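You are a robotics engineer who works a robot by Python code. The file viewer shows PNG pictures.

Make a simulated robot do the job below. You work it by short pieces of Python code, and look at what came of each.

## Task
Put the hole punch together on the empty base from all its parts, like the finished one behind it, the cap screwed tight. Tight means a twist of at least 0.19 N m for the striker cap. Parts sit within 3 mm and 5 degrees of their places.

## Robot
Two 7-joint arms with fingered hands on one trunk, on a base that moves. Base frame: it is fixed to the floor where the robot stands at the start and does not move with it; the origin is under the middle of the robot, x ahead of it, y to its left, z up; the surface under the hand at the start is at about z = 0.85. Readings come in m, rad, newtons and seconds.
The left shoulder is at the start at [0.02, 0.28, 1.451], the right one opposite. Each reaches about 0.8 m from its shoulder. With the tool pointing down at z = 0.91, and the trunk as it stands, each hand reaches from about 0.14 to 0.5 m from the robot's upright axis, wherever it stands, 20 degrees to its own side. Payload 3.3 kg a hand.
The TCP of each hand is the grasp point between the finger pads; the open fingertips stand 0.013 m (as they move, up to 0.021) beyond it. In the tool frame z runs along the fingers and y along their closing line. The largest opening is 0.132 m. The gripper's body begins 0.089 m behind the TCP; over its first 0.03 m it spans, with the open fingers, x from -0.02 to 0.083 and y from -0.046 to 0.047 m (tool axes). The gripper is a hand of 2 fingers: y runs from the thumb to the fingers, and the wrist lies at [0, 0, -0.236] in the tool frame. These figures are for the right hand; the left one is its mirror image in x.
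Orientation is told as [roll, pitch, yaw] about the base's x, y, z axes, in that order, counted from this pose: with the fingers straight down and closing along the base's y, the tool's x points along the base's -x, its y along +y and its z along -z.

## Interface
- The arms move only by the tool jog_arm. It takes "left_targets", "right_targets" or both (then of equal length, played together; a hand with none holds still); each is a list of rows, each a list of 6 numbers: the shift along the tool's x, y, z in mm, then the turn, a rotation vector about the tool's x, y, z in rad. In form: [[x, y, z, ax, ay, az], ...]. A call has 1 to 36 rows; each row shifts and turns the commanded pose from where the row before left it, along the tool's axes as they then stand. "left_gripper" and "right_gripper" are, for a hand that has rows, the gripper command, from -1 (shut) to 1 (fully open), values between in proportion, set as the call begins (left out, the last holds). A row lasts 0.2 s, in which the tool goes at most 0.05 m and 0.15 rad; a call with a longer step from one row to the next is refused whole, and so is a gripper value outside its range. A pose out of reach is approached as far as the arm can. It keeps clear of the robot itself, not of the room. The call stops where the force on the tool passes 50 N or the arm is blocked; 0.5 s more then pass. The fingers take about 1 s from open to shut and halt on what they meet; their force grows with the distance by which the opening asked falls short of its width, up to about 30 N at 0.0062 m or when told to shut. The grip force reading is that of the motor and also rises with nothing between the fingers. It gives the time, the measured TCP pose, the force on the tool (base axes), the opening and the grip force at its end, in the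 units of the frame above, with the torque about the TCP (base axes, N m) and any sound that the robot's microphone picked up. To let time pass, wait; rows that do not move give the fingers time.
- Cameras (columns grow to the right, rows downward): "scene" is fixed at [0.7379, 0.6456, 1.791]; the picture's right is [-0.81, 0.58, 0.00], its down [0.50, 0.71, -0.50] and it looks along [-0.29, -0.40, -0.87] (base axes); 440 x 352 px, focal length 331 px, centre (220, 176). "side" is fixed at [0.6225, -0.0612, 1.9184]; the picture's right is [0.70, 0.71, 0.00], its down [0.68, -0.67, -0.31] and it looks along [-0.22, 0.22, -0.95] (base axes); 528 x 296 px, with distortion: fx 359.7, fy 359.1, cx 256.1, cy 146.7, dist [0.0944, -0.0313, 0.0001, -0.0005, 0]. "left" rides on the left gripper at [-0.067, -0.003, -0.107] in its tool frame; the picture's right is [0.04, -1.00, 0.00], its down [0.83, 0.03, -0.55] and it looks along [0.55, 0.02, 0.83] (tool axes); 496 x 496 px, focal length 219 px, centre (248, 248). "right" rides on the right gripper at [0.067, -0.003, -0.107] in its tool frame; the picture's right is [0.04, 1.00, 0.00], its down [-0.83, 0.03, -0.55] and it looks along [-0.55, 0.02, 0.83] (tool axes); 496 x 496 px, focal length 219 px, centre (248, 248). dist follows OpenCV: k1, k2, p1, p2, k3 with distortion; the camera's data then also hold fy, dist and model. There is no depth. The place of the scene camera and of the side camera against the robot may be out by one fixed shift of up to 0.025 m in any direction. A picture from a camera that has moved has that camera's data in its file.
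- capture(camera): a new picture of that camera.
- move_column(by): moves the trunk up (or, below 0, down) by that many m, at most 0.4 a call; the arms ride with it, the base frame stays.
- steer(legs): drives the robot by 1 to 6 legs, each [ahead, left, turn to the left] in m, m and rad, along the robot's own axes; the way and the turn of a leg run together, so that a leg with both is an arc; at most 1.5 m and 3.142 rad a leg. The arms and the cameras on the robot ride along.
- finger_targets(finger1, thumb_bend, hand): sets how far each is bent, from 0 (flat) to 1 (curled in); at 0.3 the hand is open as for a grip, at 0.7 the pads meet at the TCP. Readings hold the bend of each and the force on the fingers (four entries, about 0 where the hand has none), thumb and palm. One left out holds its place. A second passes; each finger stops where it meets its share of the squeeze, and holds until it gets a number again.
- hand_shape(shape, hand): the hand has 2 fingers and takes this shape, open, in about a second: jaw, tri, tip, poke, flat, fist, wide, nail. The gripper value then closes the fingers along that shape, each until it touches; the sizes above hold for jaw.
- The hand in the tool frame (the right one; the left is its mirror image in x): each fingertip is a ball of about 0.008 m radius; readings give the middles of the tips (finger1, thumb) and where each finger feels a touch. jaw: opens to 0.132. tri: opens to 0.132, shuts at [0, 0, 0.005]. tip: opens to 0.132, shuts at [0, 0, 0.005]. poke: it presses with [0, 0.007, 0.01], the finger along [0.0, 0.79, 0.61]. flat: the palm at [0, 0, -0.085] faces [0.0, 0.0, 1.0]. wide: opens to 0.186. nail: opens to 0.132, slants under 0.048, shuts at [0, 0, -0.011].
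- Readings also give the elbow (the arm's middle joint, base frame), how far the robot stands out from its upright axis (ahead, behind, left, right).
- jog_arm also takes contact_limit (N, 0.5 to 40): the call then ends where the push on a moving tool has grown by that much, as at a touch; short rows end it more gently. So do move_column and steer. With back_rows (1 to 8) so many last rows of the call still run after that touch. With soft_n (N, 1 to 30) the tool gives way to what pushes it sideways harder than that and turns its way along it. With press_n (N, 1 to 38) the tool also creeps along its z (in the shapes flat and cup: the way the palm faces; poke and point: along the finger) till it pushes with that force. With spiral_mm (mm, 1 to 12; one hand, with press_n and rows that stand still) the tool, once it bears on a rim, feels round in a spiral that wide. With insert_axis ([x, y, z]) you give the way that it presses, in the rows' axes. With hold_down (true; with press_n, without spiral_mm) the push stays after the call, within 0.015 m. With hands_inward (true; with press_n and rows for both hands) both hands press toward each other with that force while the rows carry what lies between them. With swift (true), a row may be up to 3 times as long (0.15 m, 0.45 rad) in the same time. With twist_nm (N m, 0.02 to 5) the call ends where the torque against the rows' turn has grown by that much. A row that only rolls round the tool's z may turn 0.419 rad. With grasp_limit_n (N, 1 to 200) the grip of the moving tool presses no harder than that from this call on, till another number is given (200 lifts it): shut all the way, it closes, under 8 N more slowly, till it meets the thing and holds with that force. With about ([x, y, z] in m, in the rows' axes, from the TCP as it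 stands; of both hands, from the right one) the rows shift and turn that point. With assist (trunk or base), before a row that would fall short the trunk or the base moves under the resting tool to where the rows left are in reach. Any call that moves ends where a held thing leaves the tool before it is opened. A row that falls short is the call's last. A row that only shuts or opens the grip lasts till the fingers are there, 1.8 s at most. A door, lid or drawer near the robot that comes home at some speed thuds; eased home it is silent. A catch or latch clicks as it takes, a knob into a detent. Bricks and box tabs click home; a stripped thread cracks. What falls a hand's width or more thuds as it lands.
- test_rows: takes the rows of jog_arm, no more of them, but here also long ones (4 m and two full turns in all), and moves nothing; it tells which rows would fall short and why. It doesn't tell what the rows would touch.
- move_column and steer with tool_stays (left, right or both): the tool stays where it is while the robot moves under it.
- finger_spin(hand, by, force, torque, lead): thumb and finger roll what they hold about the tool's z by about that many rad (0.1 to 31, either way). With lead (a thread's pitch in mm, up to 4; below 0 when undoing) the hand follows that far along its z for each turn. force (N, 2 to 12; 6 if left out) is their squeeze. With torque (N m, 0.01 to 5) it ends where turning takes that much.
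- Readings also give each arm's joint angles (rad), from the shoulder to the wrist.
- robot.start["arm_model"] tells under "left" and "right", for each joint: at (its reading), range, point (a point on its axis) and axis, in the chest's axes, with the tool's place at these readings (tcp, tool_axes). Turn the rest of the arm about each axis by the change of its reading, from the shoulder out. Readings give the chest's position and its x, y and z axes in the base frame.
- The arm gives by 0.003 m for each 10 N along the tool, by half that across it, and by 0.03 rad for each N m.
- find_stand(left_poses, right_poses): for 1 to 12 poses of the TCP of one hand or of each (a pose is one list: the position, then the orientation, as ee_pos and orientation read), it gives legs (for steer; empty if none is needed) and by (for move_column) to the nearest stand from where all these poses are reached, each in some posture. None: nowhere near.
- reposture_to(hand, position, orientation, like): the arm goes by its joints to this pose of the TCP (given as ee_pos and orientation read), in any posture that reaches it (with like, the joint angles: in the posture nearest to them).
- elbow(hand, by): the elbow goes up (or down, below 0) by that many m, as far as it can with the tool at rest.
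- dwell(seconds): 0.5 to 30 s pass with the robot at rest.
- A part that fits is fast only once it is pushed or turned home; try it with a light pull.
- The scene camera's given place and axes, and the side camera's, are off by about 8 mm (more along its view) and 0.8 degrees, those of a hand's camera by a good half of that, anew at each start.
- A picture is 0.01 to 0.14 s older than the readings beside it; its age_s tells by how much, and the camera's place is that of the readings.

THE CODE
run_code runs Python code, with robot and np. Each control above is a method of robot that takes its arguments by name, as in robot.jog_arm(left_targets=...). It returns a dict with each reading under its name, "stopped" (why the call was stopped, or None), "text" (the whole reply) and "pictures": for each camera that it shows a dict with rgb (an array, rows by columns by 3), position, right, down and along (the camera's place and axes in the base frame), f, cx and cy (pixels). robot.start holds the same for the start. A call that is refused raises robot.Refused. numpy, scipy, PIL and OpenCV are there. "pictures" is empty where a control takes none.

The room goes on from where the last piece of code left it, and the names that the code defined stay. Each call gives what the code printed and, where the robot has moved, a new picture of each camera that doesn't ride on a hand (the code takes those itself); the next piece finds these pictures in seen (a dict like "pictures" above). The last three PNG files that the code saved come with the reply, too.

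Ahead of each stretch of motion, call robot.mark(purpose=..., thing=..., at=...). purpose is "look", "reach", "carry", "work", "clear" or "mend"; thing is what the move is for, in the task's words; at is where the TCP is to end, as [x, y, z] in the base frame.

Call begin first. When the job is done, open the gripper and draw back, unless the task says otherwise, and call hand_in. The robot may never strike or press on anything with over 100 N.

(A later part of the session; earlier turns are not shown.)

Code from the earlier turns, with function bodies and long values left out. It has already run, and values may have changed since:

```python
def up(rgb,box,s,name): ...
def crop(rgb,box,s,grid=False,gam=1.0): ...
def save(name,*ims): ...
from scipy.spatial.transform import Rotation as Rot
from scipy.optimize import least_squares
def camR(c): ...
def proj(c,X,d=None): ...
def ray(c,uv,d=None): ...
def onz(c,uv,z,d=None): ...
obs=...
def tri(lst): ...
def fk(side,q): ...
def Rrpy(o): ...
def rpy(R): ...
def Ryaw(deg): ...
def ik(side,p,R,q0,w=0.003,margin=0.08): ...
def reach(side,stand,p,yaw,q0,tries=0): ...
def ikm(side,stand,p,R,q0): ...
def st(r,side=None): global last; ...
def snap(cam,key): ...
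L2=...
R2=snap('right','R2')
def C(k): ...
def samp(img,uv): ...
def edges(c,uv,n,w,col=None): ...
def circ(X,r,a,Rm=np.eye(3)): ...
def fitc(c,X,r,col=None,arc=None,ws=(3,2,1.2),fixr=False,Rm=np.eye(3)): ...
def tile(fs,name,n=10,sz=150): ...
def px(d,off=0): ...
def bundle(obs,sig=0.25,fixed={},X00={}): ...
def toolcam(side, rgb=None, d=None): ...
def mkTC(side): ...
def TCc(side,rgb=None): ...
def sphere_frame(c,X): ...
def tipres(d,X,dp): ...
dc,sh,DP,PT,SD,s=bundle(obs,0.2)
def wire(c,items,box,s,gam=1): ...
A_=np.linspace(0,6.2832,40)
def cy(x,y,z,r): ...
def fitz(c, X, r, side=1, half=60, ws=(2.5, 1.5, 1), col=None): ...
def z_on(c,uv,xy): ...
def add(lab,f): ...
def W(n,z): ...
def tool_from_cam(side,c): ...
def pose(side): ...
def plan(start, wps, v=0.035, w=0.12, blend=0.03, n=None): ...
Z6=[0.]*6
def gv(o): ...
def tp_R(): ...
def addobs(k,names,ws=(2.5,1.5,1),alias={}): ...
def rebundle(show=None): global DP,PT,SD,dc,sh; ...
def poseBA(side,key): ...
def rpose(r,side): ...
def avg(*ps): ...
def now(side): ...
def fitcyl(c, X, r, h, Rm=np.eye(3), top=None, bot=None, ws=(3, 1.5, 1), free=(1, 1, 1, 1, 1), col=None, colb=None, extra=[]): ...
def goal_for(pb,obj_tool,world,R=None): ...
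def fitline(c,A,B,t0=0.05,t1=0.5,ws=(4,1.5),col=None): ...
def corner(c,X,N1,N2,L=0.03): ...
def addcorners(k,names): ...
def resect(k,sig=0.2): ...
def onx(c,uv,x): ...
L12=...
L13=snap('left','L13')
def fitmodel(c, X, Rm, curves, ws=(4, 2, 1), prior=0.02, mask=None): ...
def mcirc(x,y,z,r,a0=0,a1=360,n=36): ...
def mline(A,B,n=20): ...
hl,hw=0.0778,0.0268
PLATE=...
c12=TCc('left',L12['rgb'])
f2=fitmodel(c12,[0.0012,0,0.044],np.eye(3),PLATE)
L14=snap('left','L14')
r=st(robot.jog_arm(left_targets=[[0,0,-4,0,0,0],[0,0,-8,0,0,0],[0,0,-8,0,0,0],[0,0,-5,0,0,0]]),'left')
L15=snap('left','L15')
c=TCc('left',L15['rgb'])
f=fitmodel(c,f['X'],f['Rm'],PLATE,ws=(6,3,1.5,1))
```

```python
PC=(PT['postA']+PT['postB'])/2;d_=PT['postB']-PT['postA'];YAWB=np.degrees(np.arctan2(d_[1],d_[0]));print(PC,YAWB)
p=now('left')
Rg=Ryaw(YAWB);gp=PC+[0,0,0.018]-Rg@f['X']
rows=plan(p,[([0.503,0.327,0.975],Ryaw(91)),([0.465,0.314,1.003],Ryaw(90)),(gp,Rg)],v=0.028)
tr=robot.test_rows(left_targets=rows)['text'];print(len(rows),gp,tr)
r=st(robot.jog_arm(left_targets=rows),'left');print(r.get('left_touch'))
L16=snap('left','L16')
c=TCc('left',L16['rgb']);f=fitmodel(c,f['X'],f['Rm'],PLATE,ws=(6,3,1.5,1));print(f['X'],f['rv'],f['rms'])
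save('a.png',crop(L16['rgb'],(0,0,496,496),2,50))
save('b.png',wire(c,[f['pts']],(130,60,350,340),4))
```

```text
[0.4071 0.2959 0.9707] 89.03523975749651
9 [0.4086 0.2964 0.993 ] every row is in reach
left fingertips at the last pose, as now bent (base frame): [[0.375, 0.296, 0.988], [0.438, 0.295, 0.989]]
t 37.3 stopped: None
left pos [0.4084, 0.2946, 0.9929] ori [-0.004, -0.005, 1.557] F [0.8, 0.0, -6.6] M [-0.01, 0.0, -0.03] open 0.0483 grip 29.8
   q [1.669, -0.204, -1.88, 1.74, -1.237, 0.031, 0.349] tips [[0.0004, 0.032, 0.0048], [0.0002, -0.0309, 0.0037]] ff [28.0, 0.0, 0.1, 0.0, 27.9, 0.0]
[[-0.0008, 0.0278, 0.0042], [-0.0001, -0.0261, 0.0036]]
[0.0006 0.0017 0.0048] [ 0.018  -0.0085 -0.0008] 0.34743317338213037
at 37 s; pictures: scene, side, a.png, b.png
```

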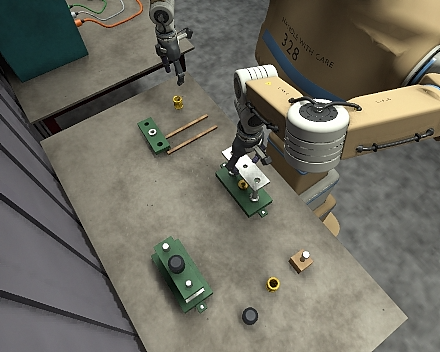

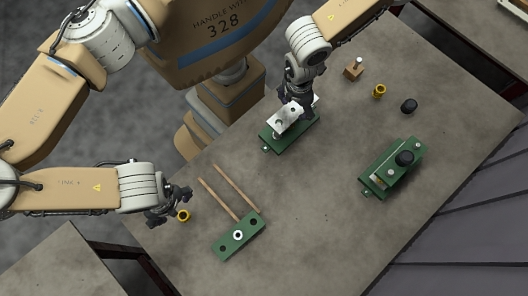

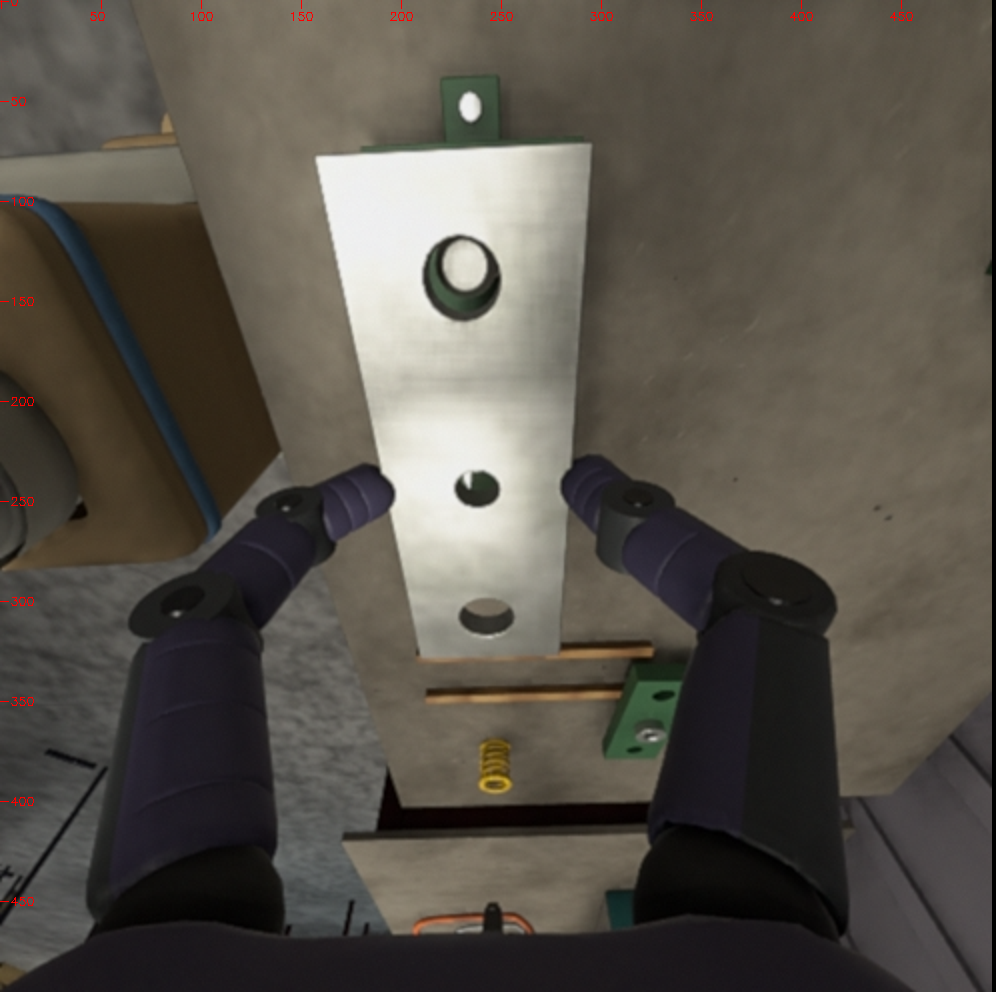

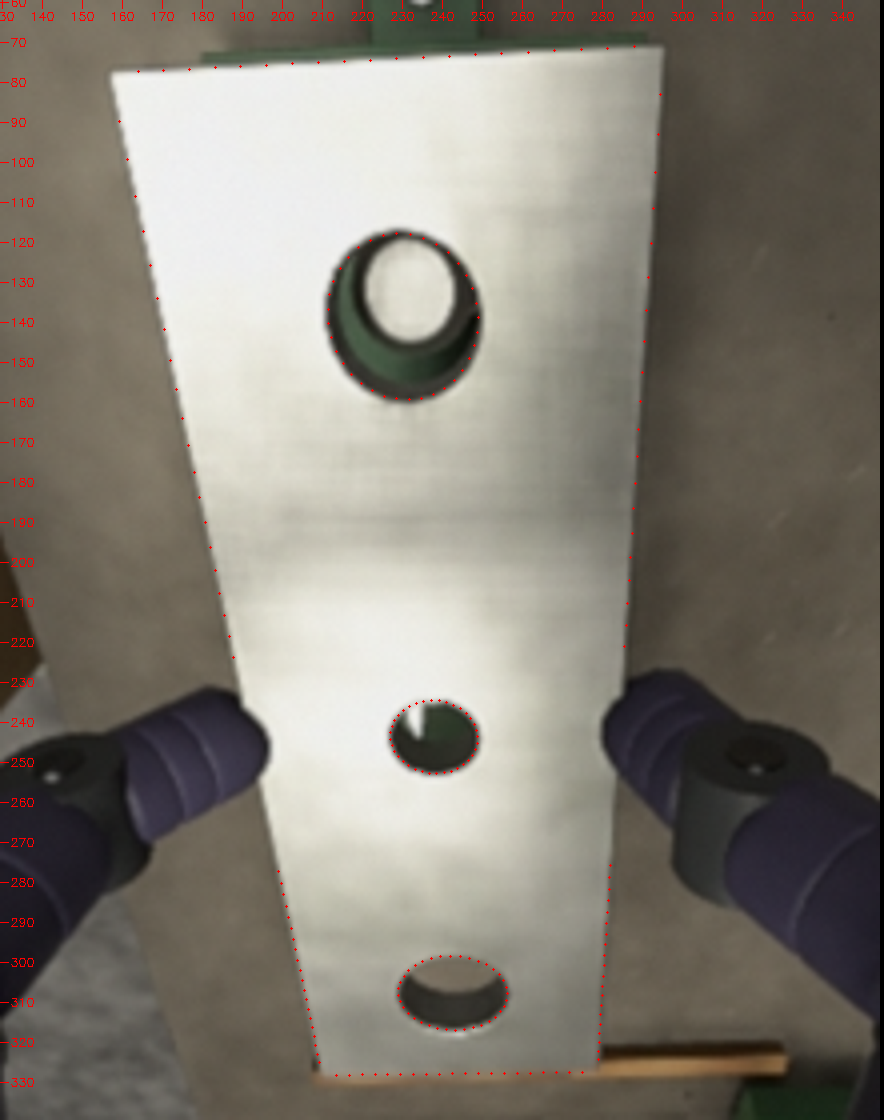

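```python
T=addobs('L16',['postB','scrB','spr1','tpM','tpA'],ws=(4,2,1));tile(T,'a.png',n=5,sz=200)
resect('L16')
pb=poseBA('left','L16');print(pb[0],rpy(pb[1]),rpy(pose('left')[1]))
def holes(pb,f,th):
    Rw=pb[1]@f['Rm'];Xw=pb[0]+pb[1]@f['X']
    return [Xw+Rw@np.array([s_*0.055,0,th]) for s_ in (1,-1)],Rw,Xw
(hA,hB),Rw,Xw=holes(pb,f,0.008);print('A',(hA-PT['postA'])*1000,'B',(hB-PT['postB'])*1000,rpy(Rw),np.radians(YAWB))
```

```text
L16 postB [-0.1952  0.6932  0.    ] 11.3
L16 scrB [-0.6088  0.2771  0.    ] 8.8
L16 spr1 [ 2.3689 -1.5514  0.    ] 26.7
L16 tpM [ 0.0481 -1.1858 -0.1257] 27.4
L16 tpA [ 0.0676 -0.8996 -0.0951] 17.8
L16 [0.0002 0.0008 0.0003 0.0022 0.0003 0.0006] 1.8271080739585532
[0.4089 0.2952 0.9921] [-0.0048 -0.004   1.5543] [-0.0042 -0.0018  1.5547]
A [ 0.452  -1.2441  7.7155] B [ 0.3214 -1.062   9.4781] [-0.0229 -0.0125  1.5552] 1.5539580840708718
at 37 s; pictures: a.png
```

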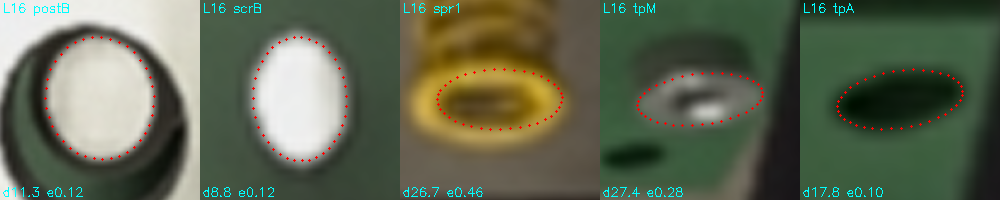

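```python
obs['L16'].pop('spr1');resect('L16');pb=poseBA('left','L16')
(hA,hB),Rw,Xw=holes(pb,f,0.008);print('A',(hA-PT['postA'])*1000,'B',(hB-PT['postB'])*1000,rpy(Rw))
Rg=Ryaw(YAWB)@Rot.from_rotvec(-f['rv']*[0.6,1,1]).as_matrix()
def gpl(zb): return np.array([PC[0],PC[1],zb+0.008])-Rg@f['X']
rows=plan(pb,[(gpl(0.9755),Rg)],n=1);rows+=plan((gpl(0.9755),Rg),[(gpl(0.953),Rg)],n=5)
print(np.round(rows,3))
r=st(robot.jog_arm(left_targets=rows,contact_limit=5),'left');print(r.get('left_touch'))
L17=snap('left','L17')
c=TCc('left',L17['rgb']);f=fitmodel(c,f['X'],f['Rm'],PLATE[2:],ws=(4,1.5,1));print(f['X'],f['rv'],f['rms'])
save('b.png',wire(c,[f['pts']],(130,20,350,340),3))
```

```text
L16 [0.0002 0.0008 0.0004 0.0024 0.0006 0.0004] 0.8358511578674568
A [ 0.4965 -1.2601  7.6565] B [ 0.322  -1.0775  9.4349] [-0.023  -0.0126  1.5556]
[[-1.305  0.186  3.82  -0.016  0.013  0.001]
 [-0.022 -0.028  2.581  0.     0.    -0.   ]
 [-0.043 -0.054  5.016  0.     0.     0.   ]
 [-0.062 -0.079  7.305  0.     0.     0.   ]
 [-0.043 -0.054  5.016  0.     0.     0.   ]
 [-0.022 -0.028  2.581  0.     0.     0.   ]]
t 39.1 stopped: stopped in row 6 (left hand): the force on the tool changed by as much as was asked; the commanded pose now lies on the row's line, as far along as the tool got
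left pos [0.4083, 0.296, 0.9729] ori [0.02, 0.006, 1.557] F [0.9, -0.3, -0.1] M [0.02, -0.01, 0.02] open 0.0114 grip 29.8
   q [1.614, -0.188, -1.918, 1.705, -1.201, 0.005, 0.3] tips [[0.0, 0.0011, -0.003], [-0.0002, -0.0083, 0.002]] ff [0.1, 0.0, 0.1, 0.0, 0.1, 0.0]
None
[0.0001 0.0009 0.0028] [0.0075 0.0039 0.0172] 0.5409405831499207
at 39 s; pictures: scene, side, b.png
```

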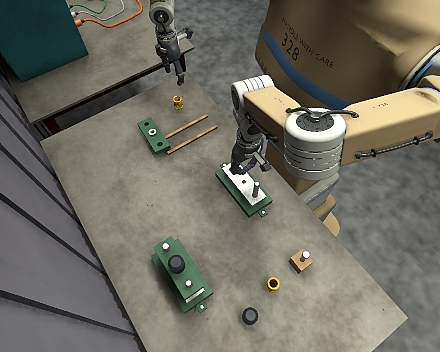

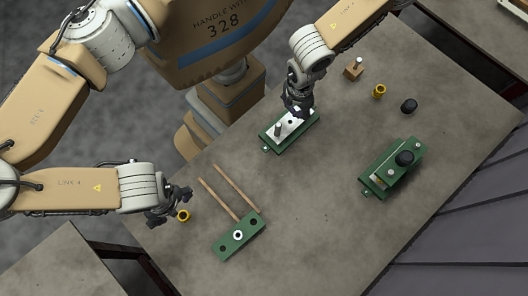

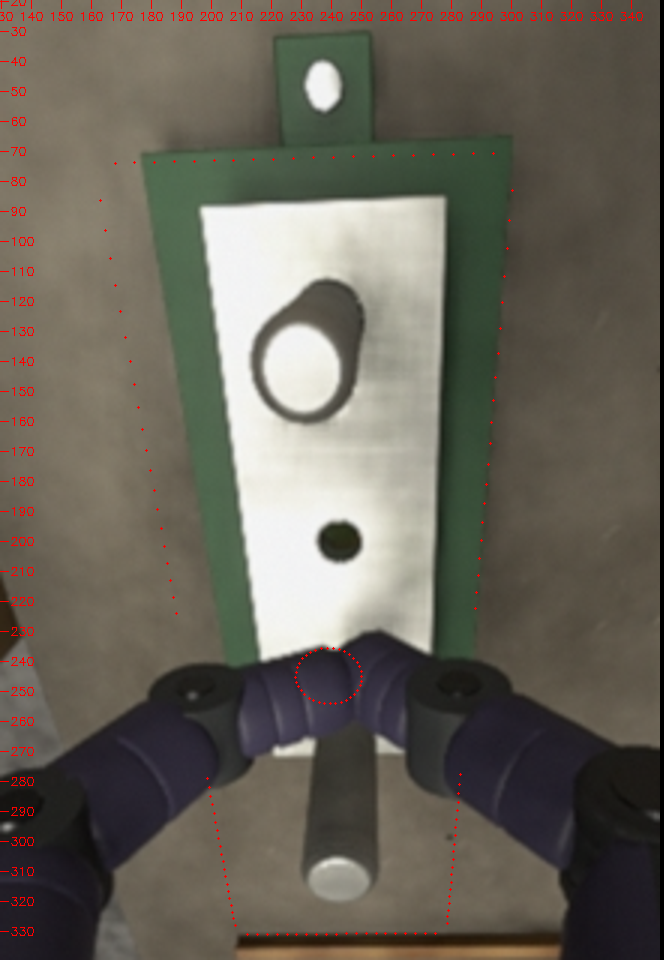

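```python
print(r['text'][:1500])
addcorners('L17',['bFB','bNB']);T=addobs('L17',['postB','postA','scrB'],ws=(4,2,1));resect('L17')
c=C('L17')
Rw0=Ryaw(YAWB)
mk=lambda uv:(uv[:,1]<225)|((uv[:,1]>268)&(np.abs(uv[:,0]-245)>13))
f=fitmodel(c,[PC[0],PC[1],0.8943],Rw0,PLATE[2:],ws=(4,1.5,1),mask=mk);print(f['X'],rpy(f['Rm']),f['rms'],PC)
save('b.png',wire(c,[f['pts']],(130,20,350,340),3))
```

```text
t: 39.1
left_ee_pos: [0.4083, 0.296, 0.9729]
left_orientation: [0.02, 0.006, 1.557]
left_contact_force: [0.9, -0.3, -0.1]
left_moment: [0.02, -0.01, 0.02]
left_opening: 0.0114
left_finger_force: 29.8
left_shape: jaw
left_bend: [0.75, 0.67]
left_finger forces: [0.1, 0.0, 0.1, 0.0, 0.1, 0.0]
left_fingertips: [[0.0, 0.0011, -0.003], [-0.0002, -0.0083, 0.002]]
left_joint angles: [1.614, -0.188, -1.918, 1.705, -1.201, 0.005, 0.3]
left_elbow: [0.4406, 0.4885, 1.3509]
right_ee_pos: [0.391, -0.1152, 0.999]
right_orientation: [0.001, 0.004, 0.0]
right_contact_force: [-0.2, 0.4, 0.8]
right_moment: [0.0, 0.03, 0.0]
right_opening: 0.0536
right_finger_force: 0.1
right_shape: jaw
right_bend: [0.54, 0.54]
right_finger forces: [0.0, 0.1, 0.1, 0.1, 0.1, 0.1]
right_fingertips: [[-0.0006, 0.0354, 0.0052], [0.0001, -0.0356, 0.0054]]
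right_joint angles: [1.92, 1.255, -2.213, 2.283, -1.265, -0.12, 0.976]
right_elbow: [0.2711, -0.2618, 1.3695]
left joints allow a turn about the tool's z of: [2.094, -2.793]
trunk travel left (down, up): [-0.63, 0.131]
robot x, y, heading: [0.1389, 0.2861, -0.003]
stands out: [0.366, 0.308, 0.338, 0.623]
chest position: [0.1436, 0.285, 1.3485]
chest axes: [[1.0, -0.0015, -0.006], [0.0015, 1.0, 0.0022], [0.006, -0.0022, 1.0]]
stopped in row 6 (left hand): the force on the tool changed by as much as was asked; the commanded pose now lies on the row's line, as far along as the tool got
L17 bFB [301.6613  64.7275] [-0.3887 -0.2212]
L17 bNB [176.6411  71.834 ] [-0.3222  0.9554]
L17 postB [-0.6211  0.4066  0.    ] 11.1
L17 postA [-0.6681  1.0941  0.    ] 14.6
L17 scrB [-0.9587  0.0404  0.    ] 8.7
L17 [ 0.0008  0.0007 -0.0005  0.0009 -0.0009 -0.0003] 1.7793608633762417
[0.4072 0.2957 0.897 ] [-0.0619 -0.0335  1.5548] 0.19079507654952907 [0.4071 0.2959 0.9707]
at 39 s; pictures: b.png
```

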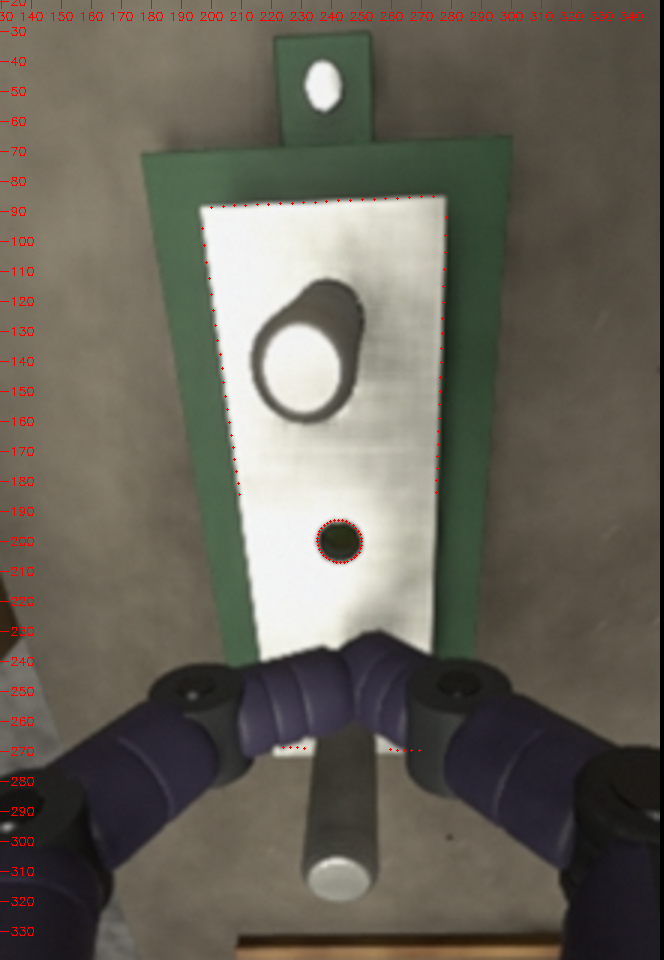

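```python
L18=snap('left','L18')
addcorners('L18',['bFB','bNB']);T=addobs('L18',['postB','postA','scrB'],ws=(4,2,1));resect('L18')
c=C('L18')
cur=[mcirc(0,0,0,0.0063),mline([-hl,-.024,0],[-hl,.024,0])]+[mline([-.074,s_*hw,0],[.015,s_*hw,0],40) for s_ in (1,-1)]+[mline([hl,a,0],[hl,b,0],8) for a,b in [(.014,.024),(-.024,-.014)]]
f=fitmodel(c,[PC[0],PC[1],0.8943],Rw0,cur,ws=(2,1.5,1));print(f['X'],rpy(f['Rm']),f['rms'],PC)
lev=np.vstack([a for a,_ in cur])@Rw0.T+[PC[0],PC[1],0.8943]
save('b.png',wire(c,[f['pts']],(170,60,310,300),4),wire(c,[lev],(170,60,310,300),4))
```

```text
L18 bFB [301.8144  64.783 ] [-0.4406 -0.1829]
L18 bNB [176.7565  71.8576] [-0.4736  0.943 ]
L18 postB [-0.6147  0.3998  0.    ] 11.2
L18 postA [-0.6557  1.0118  0.    ] 14.5
L18 scrB [-0.9334  0.0229  0.    ] 8.7
L18 [ 0.0007  0.0007 -0.0004  0.001  -0.0006 -0.0001] 1.6747956109190294
[0.4074 0.2958 0.8974] [0.0064 0.0012 1.5529] 0.15091776378538635 [0.4071 0.2959 0.9707]
at 40 s; pictures: b.png
```

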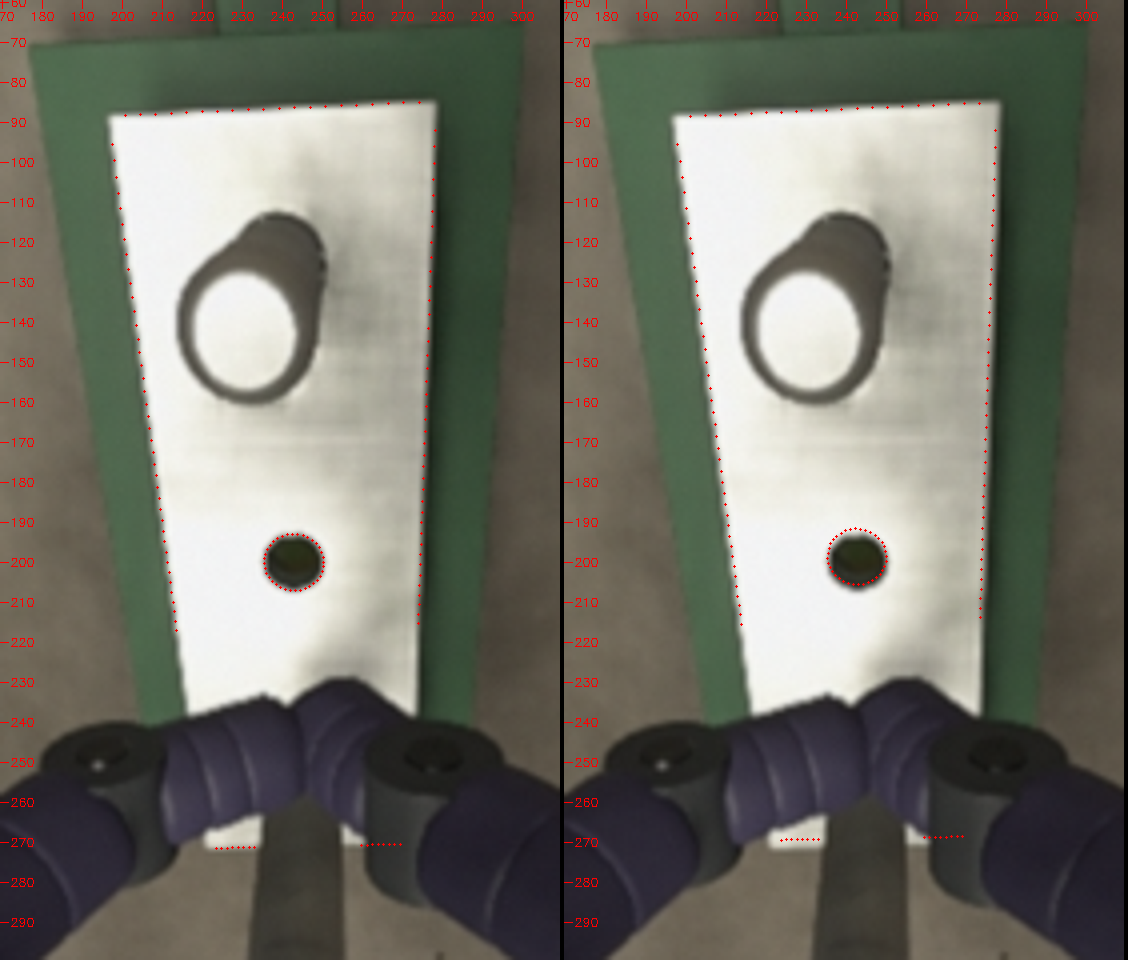

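```python
FC=(PT['fA']+PT['fB'])/2;d_=PT['fB']-PT['fA'];YF=np.degrees(np.arctan2(d_[1],d_[0]));print(FC,YF)
RF=Ryaw(YF)
def rect(cx,cy,z,l,w,R): 
    return np.vstack([mline([a*l,b*w,0],[c_*l,d*w,0],25)[0] for a,b,c_,d in [(-1,-1,1,-1),(1,-1,1,1),(1,1,-1,1),(-1,1,-1,-1)]])@R.T+[cx,cy,z]
c3,c2=C('L3'),C('R2')
X=tri([(c3,(428.8,30.8)),(C('L2'),(372.5,56.5))]);print('stripper corner',X)
save('a.png',crop(L2['rgb'],(330,0,496,180),6,10,0.6),crop(R2['rgb'],(235,235,355,325),7,10,0.7))
save('b.png',wire(c3,[rect(FC[0],FC[1],0.8965,hl,hw,RF),rect(FC[0],FC[1],0.8865,hl,hw,RF),rect(FC[0],FC[1],0.8705,.09,.045,RF)],(370,0,496,190),5,0.6),wire(c2,[rect(FC[0],FC[1],0.8965,hl,hw,RF),rect(FC[0],FC[1],0.8705,.09,.045,RF),rect(FC[0],FC[1],0.946,hl,hw,RF)],(235,235,355,325),8,0.7))
```

```text
[0.7092 0.4112 0.9699] 88.59511459026872
stripper corner (array([0.6836, 0.4878, 0.8961]), np.float64(0.0012586108717273891))
at 40 s; pictures: a.png, b.png
```

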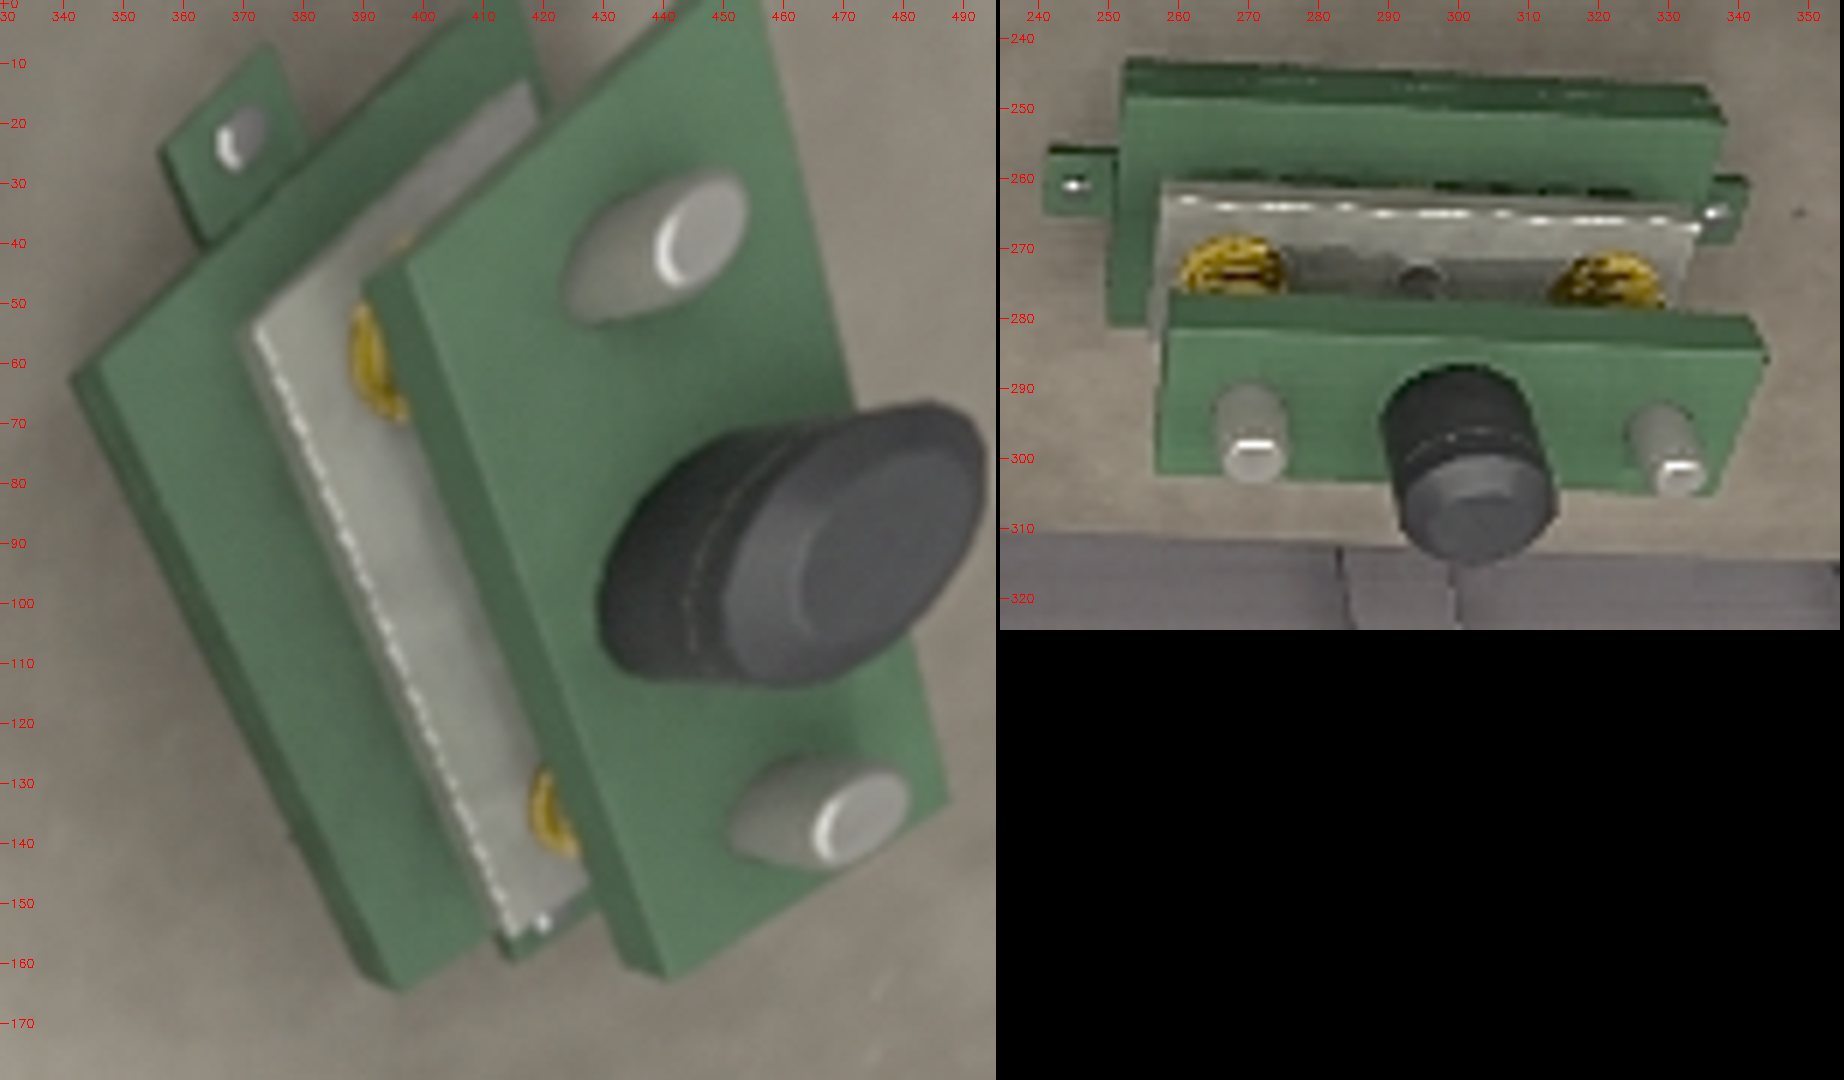

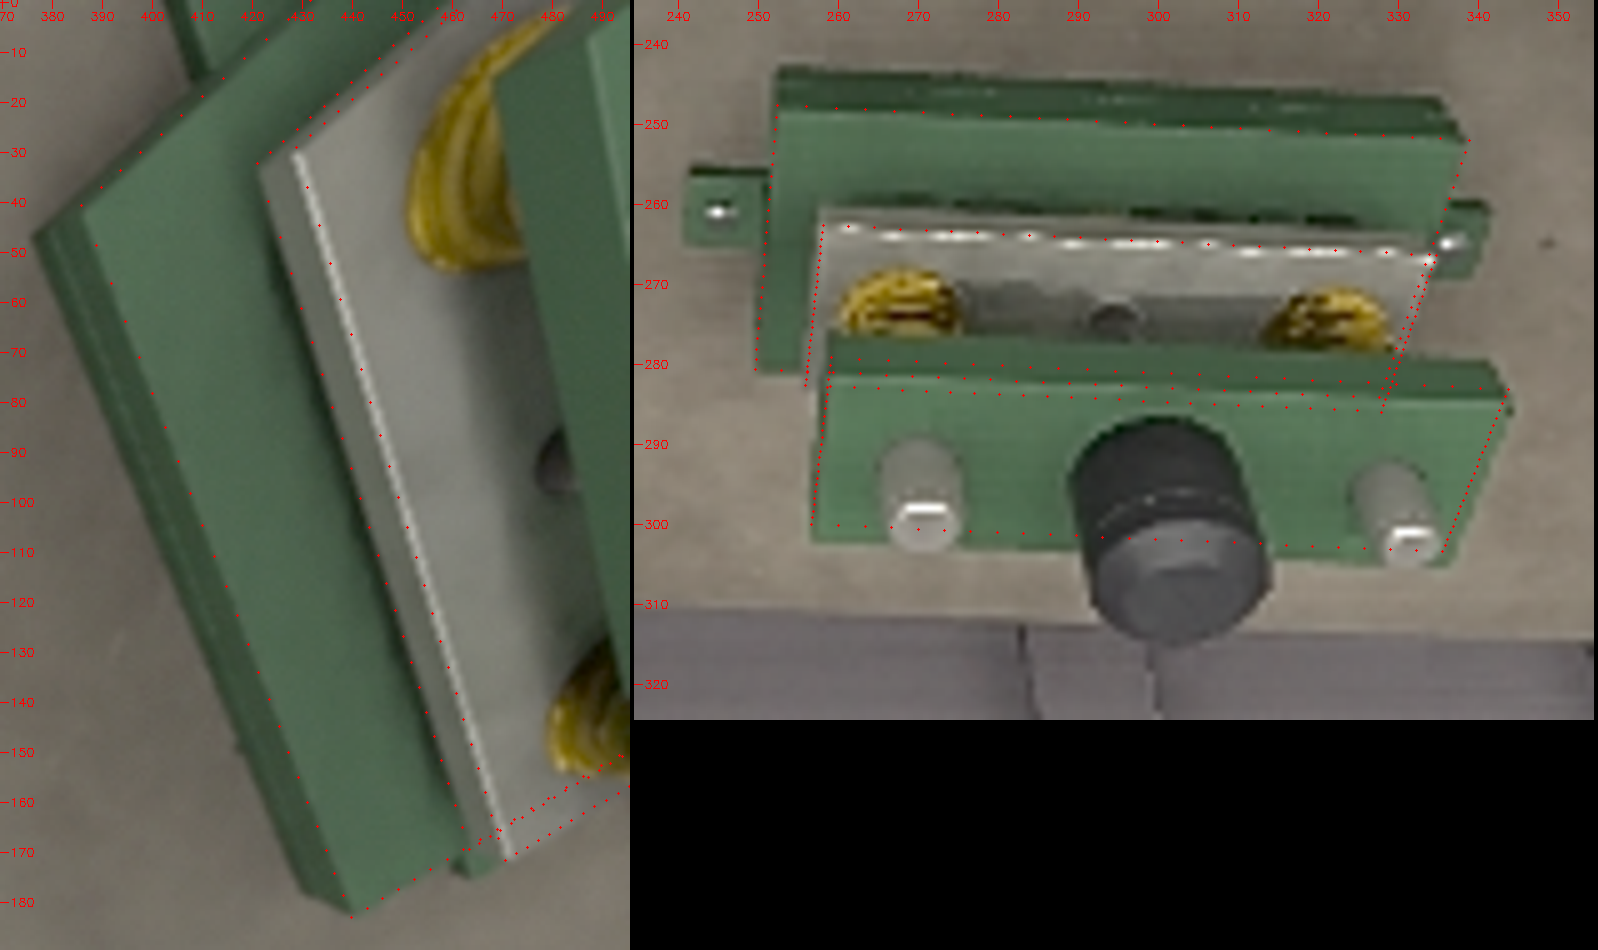

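```python
robot.mark(purpose='reach',thing='spring',at=[0.525,0.578,0.883])
p=poseBA('left','L18')
rows=plan(p,[([0.415,0.303,1.015],Ryaw(89)),([0.49,0.48,1.0],Ryaw(89)),([0.5254,0.5783,0.965],Ryaw(89)),([0.5254,0.5783,0.93],Ryaw(89))],v=0.04)
tr=robot.test_rows(left_targets=rows)['text'];print(len(rows),tr)
r=st(robot.jog_arm(left_targets=rows,left_gripper=gv(0.05)),'left')
L19=snap('left','L19')
save('a.png',crop(L19['rgb'],(0,0,496,496),2,50))
```

```text
12 every row is in reach
left fingertips at the last pose, as now bent (base frame): [[0.522, 0.577, 0.929], [0.533, 0.577, 0.926]]
t 42.5 stopped: None
left pos [0.5249, 0.576, 0.9308] ori [-0.001, 0.007, 1.557] F [1.0, 0.1, 0.6] M [0.0, -0.01, -0.02] open 0.0494 grip 0.1
   q [1.625, 0.586, -2.182, 1.66, -0.979, -0.009, -0.527] tips [[-0.0004, 0.033, 0.0047], [0.0001, -0.0333, 0.0052]] ff [0.0, 0.1, 0.0, 0.1, 0.1, 0.0]
at 42 s; pictures: scene, side, a.png
```

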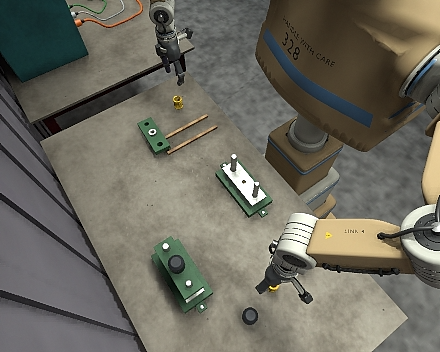

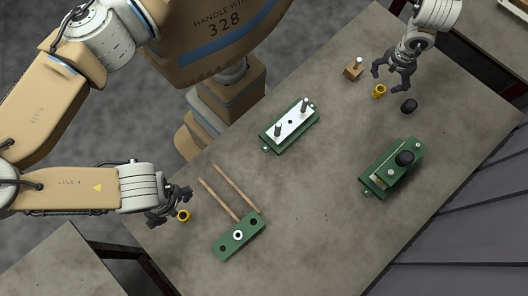

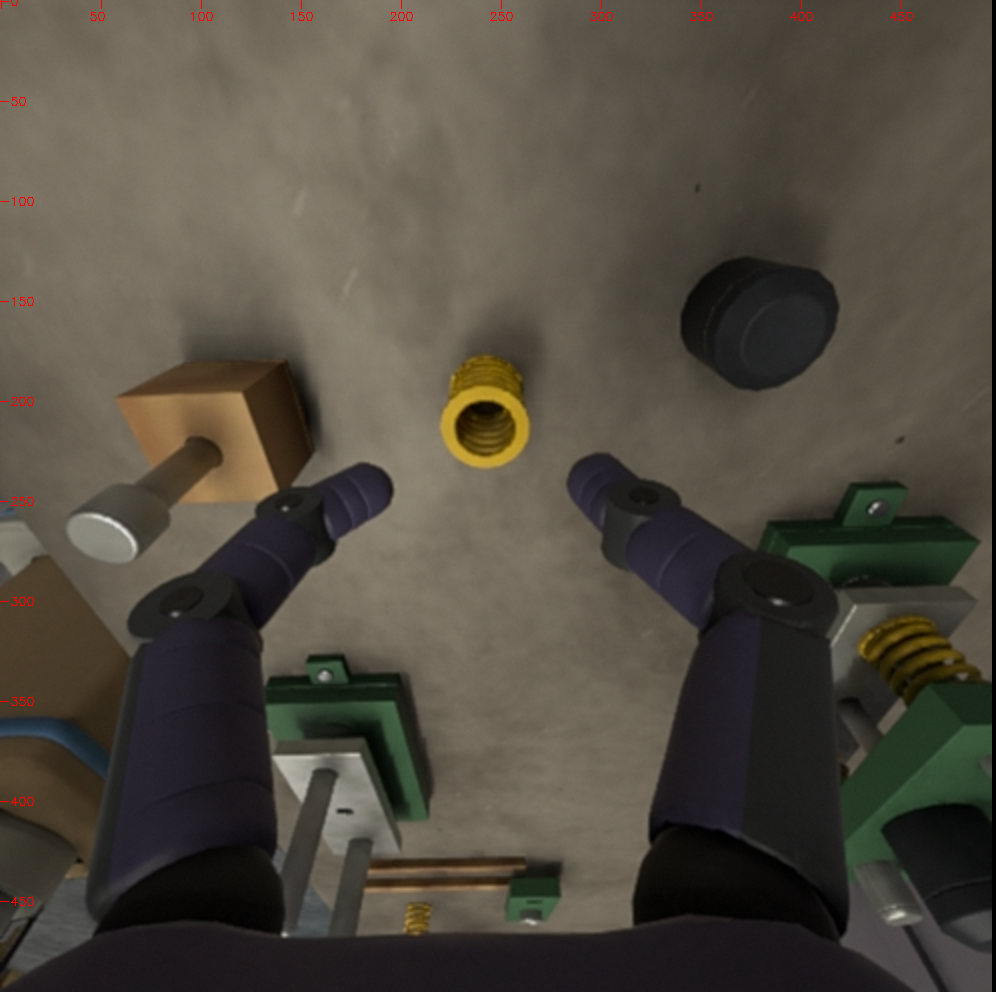

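```python
T=addobs('L19',['spr2','pun','scrB'],ws=(5,2.5,1));resect('L19');tile(T,'b.png',n=3,sz=200)
pb=poseBA('left','L19');print(pb[0],pb[1].T@(PT['spr2']-pb[0]))
g=PT['spr2'].copy();g[2]=0.8825
rows=plan(pb,[(g,Ryaw(89))],v=0.025)
r=st(robot.jog_arm(left_targets=rows),'left')
L20=snap('left','L20');c=TCc('left',L20['rgb'])
zt=r['left_ee_pos'][2]-PT['spr2'][2]
f=fitcyl(c,[0,0,zt],0.016,0.038,top=[0,355],free=(1,1,1,0,0),ws=(5,2.5,1));print(zt,f['X'])
save('a.png',wire(c,[f['pts']],(170,150,310,300),5))
```

```text
L19 spr2 [0.5164 0.6691 0.    ] 31.5
L19 pun [0.4637 0.2646 0.    ] 17.1
L19 scrB [1.6075 4.865  0.    ] 0.0
L19 [-0.0005 -0.0001  0.0001 -0.0041  0.0003 -0.    ] 2.353805384043946
[0.5248 0.5769 0.9291] [-0.0017 -0.0001  0.0409]
t 43.5 stopped: None
left pos [0.5242, 0.5793, 0.8842] ori [0.005, -0.009, 1.552] F [0.0, -0.2, 0.0] M [0.0, 0.02, 0.01] open 0.0494 grip 0.0
   q [1.492, 0.548, -2.166, 1.529, -0.941, -0.049, -0.597] tips [[-0.0004, 0.033, 0.0047], [0.0001, -0.0333, 0.0052]] ff [0.0, 0.0, 0.0, 0.0, 0.0, 0.0]
-0.003993791740446229 [ 0.0026  0.0001 -0.0031]
at 43 s; pictures: scene, side, b.png, a.png
```

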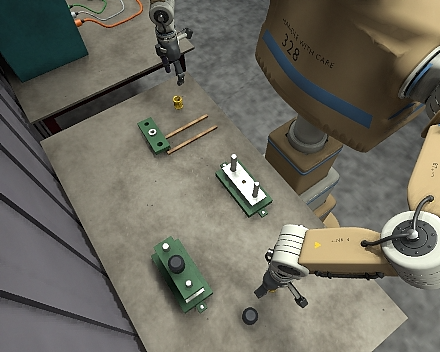

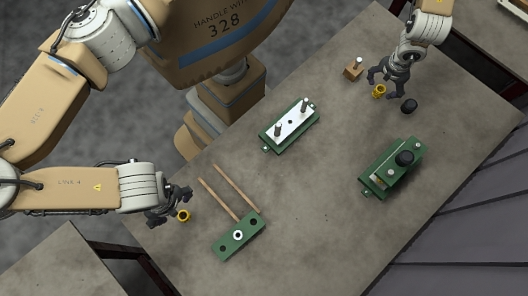

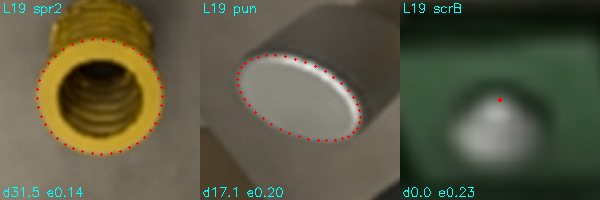

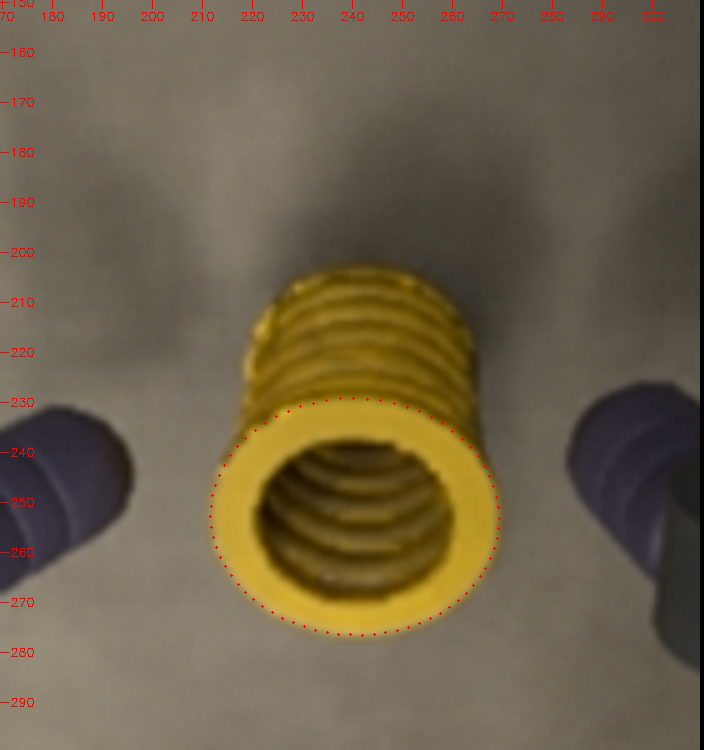

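```python
obs['L19'].pop('scrB');resect('L19')
r=st(robot.jog_arm(left_targets=[[2.2,0.2,1.5,0,0,0],Z6,Z6,Z6,Z6],left_gripper=-1,grasp_limit_n=12),'left');print(r.get('left_touch'))
L21=snap('left','L21');c=TCc('left',L21['rgb'])
zt=now('left')[0][2]-PT['spr2'][2]
f=fitcyl(c,[0,0,zt],0.0159,0.038,top=[-70,70,110,250],bot=[130,230],ws=(3,2,1));print(zt,f['X'],f['bot'])
save('a.png',wire(c,[f['pts']],(170,150,310,300),5))
```

```text
L19 [-0.0005  0.0004  0.0003 -0.0005 -0.0002  0.0009] 0.5868176265182773
t 44.9 stopped: None
left pos [0.5258, 0.5769, 0.8822] ori [0.003, -0.008, 1.554] F [-0.6, 0.7, -0.1] M [-0.01, 0.02, 0.0] open 0.0265 grip 11.4
   q [1.485, 0.541, -2.164, 1.524, -0.937, -0.052, -0.595] tips [[0.0, 0.0219, 0.005], [-0.0002, -0.0197, 0.0042]] ff [10.4, 0.1, 0.1, 0.0, 10.4, 0.1]
[[-0.0003, 0.0162, 0.0052], [0.0005, -0.0134, 0.0048]]
-0.0077947719198744325 [-0.0004  0.0024 -0.0064] [0.0007 0.0021 0.0316]
at 45 s; pictures: scene, side, a.png
```

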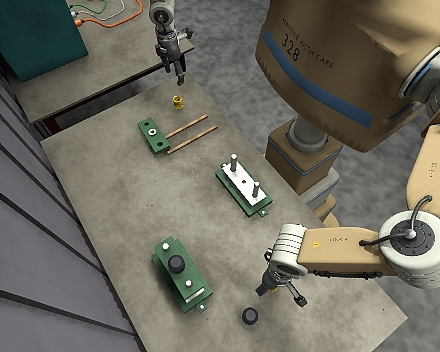

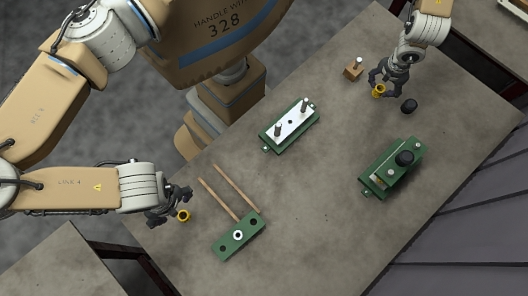

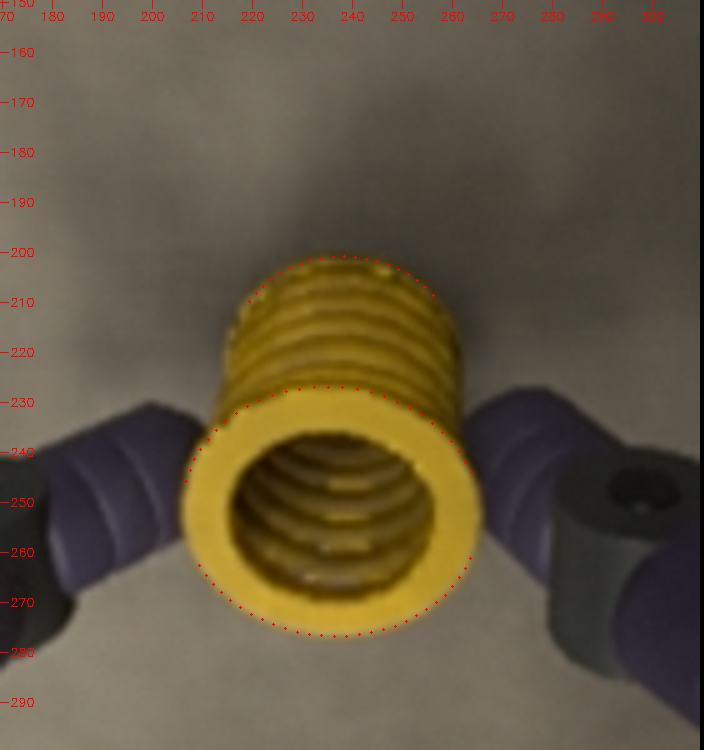

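```python
robot.mark(purpose='carry',thing='spring',at=[0.408,0.351,0.929])
p=now('left');Rg=Ryaw(89)
so=np.array([0.0,0.0022,0.0316]);gp=PT['postB']+[0,0,0.010]-Rg@so
rows=plan(p,[([0.52,0.565,0.96],None),([0.44,0.41,1.028],Rg),(gp,Rg)],v=0.04,blend=0.04)
tr=robot.test_rows(left_targets=rows)['text'];print(len(rows),tr)
r=st(robot.jog_arm(left_targets=rows),'left')
L22=snap('left','L22');c=TCc('left',L22['rgb'])
f=fitcyl(c,f['X'],0.0159,0.038,top=[-70,70,110,250],bot=[130,230],ws=(3,2,1));print(f['X'],f['bot'])
cw=C('L22')
save('a.png',crop(L22['rgb'],(0,0,496,496),2,50))
save('b.png',wire(c,[f['pts']],(170,150,310,300),5),wire(cw,[circ(PT['postB'],0.0058,A_)],(170,150,310,300),5))
```

```text
11 every row is in reach
left fingertips at the last pose, as now bent (base frame): [[0.386, 0.35, 1.008], [0.428, 0.349, 1.009]]
t 47.5 stopped: None
left pos [0.4089, 0.3487, 1.0128] ori [-0.002, -0.003, 1.549] F [-0.5, -0.7, -0.2] M [0.02, -0.02, 0.0] open 0.0266 grip 12.0
   q [1.74, -0.026, -1.888, 1.974, -1.215, 0.026, 0.386] tips [[0.0, 0.0219, 0.005], [-0.0002, -0.0197, 0.0042]] ff [10.4, 0.0, 0.0, 0.0, 10.6, 0.0]
[-0.0003  0.0024 -0.0066] [0.0008 0.0021 0.0314]
at 48 s; pictures: scene, side, a.png, b.png
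```

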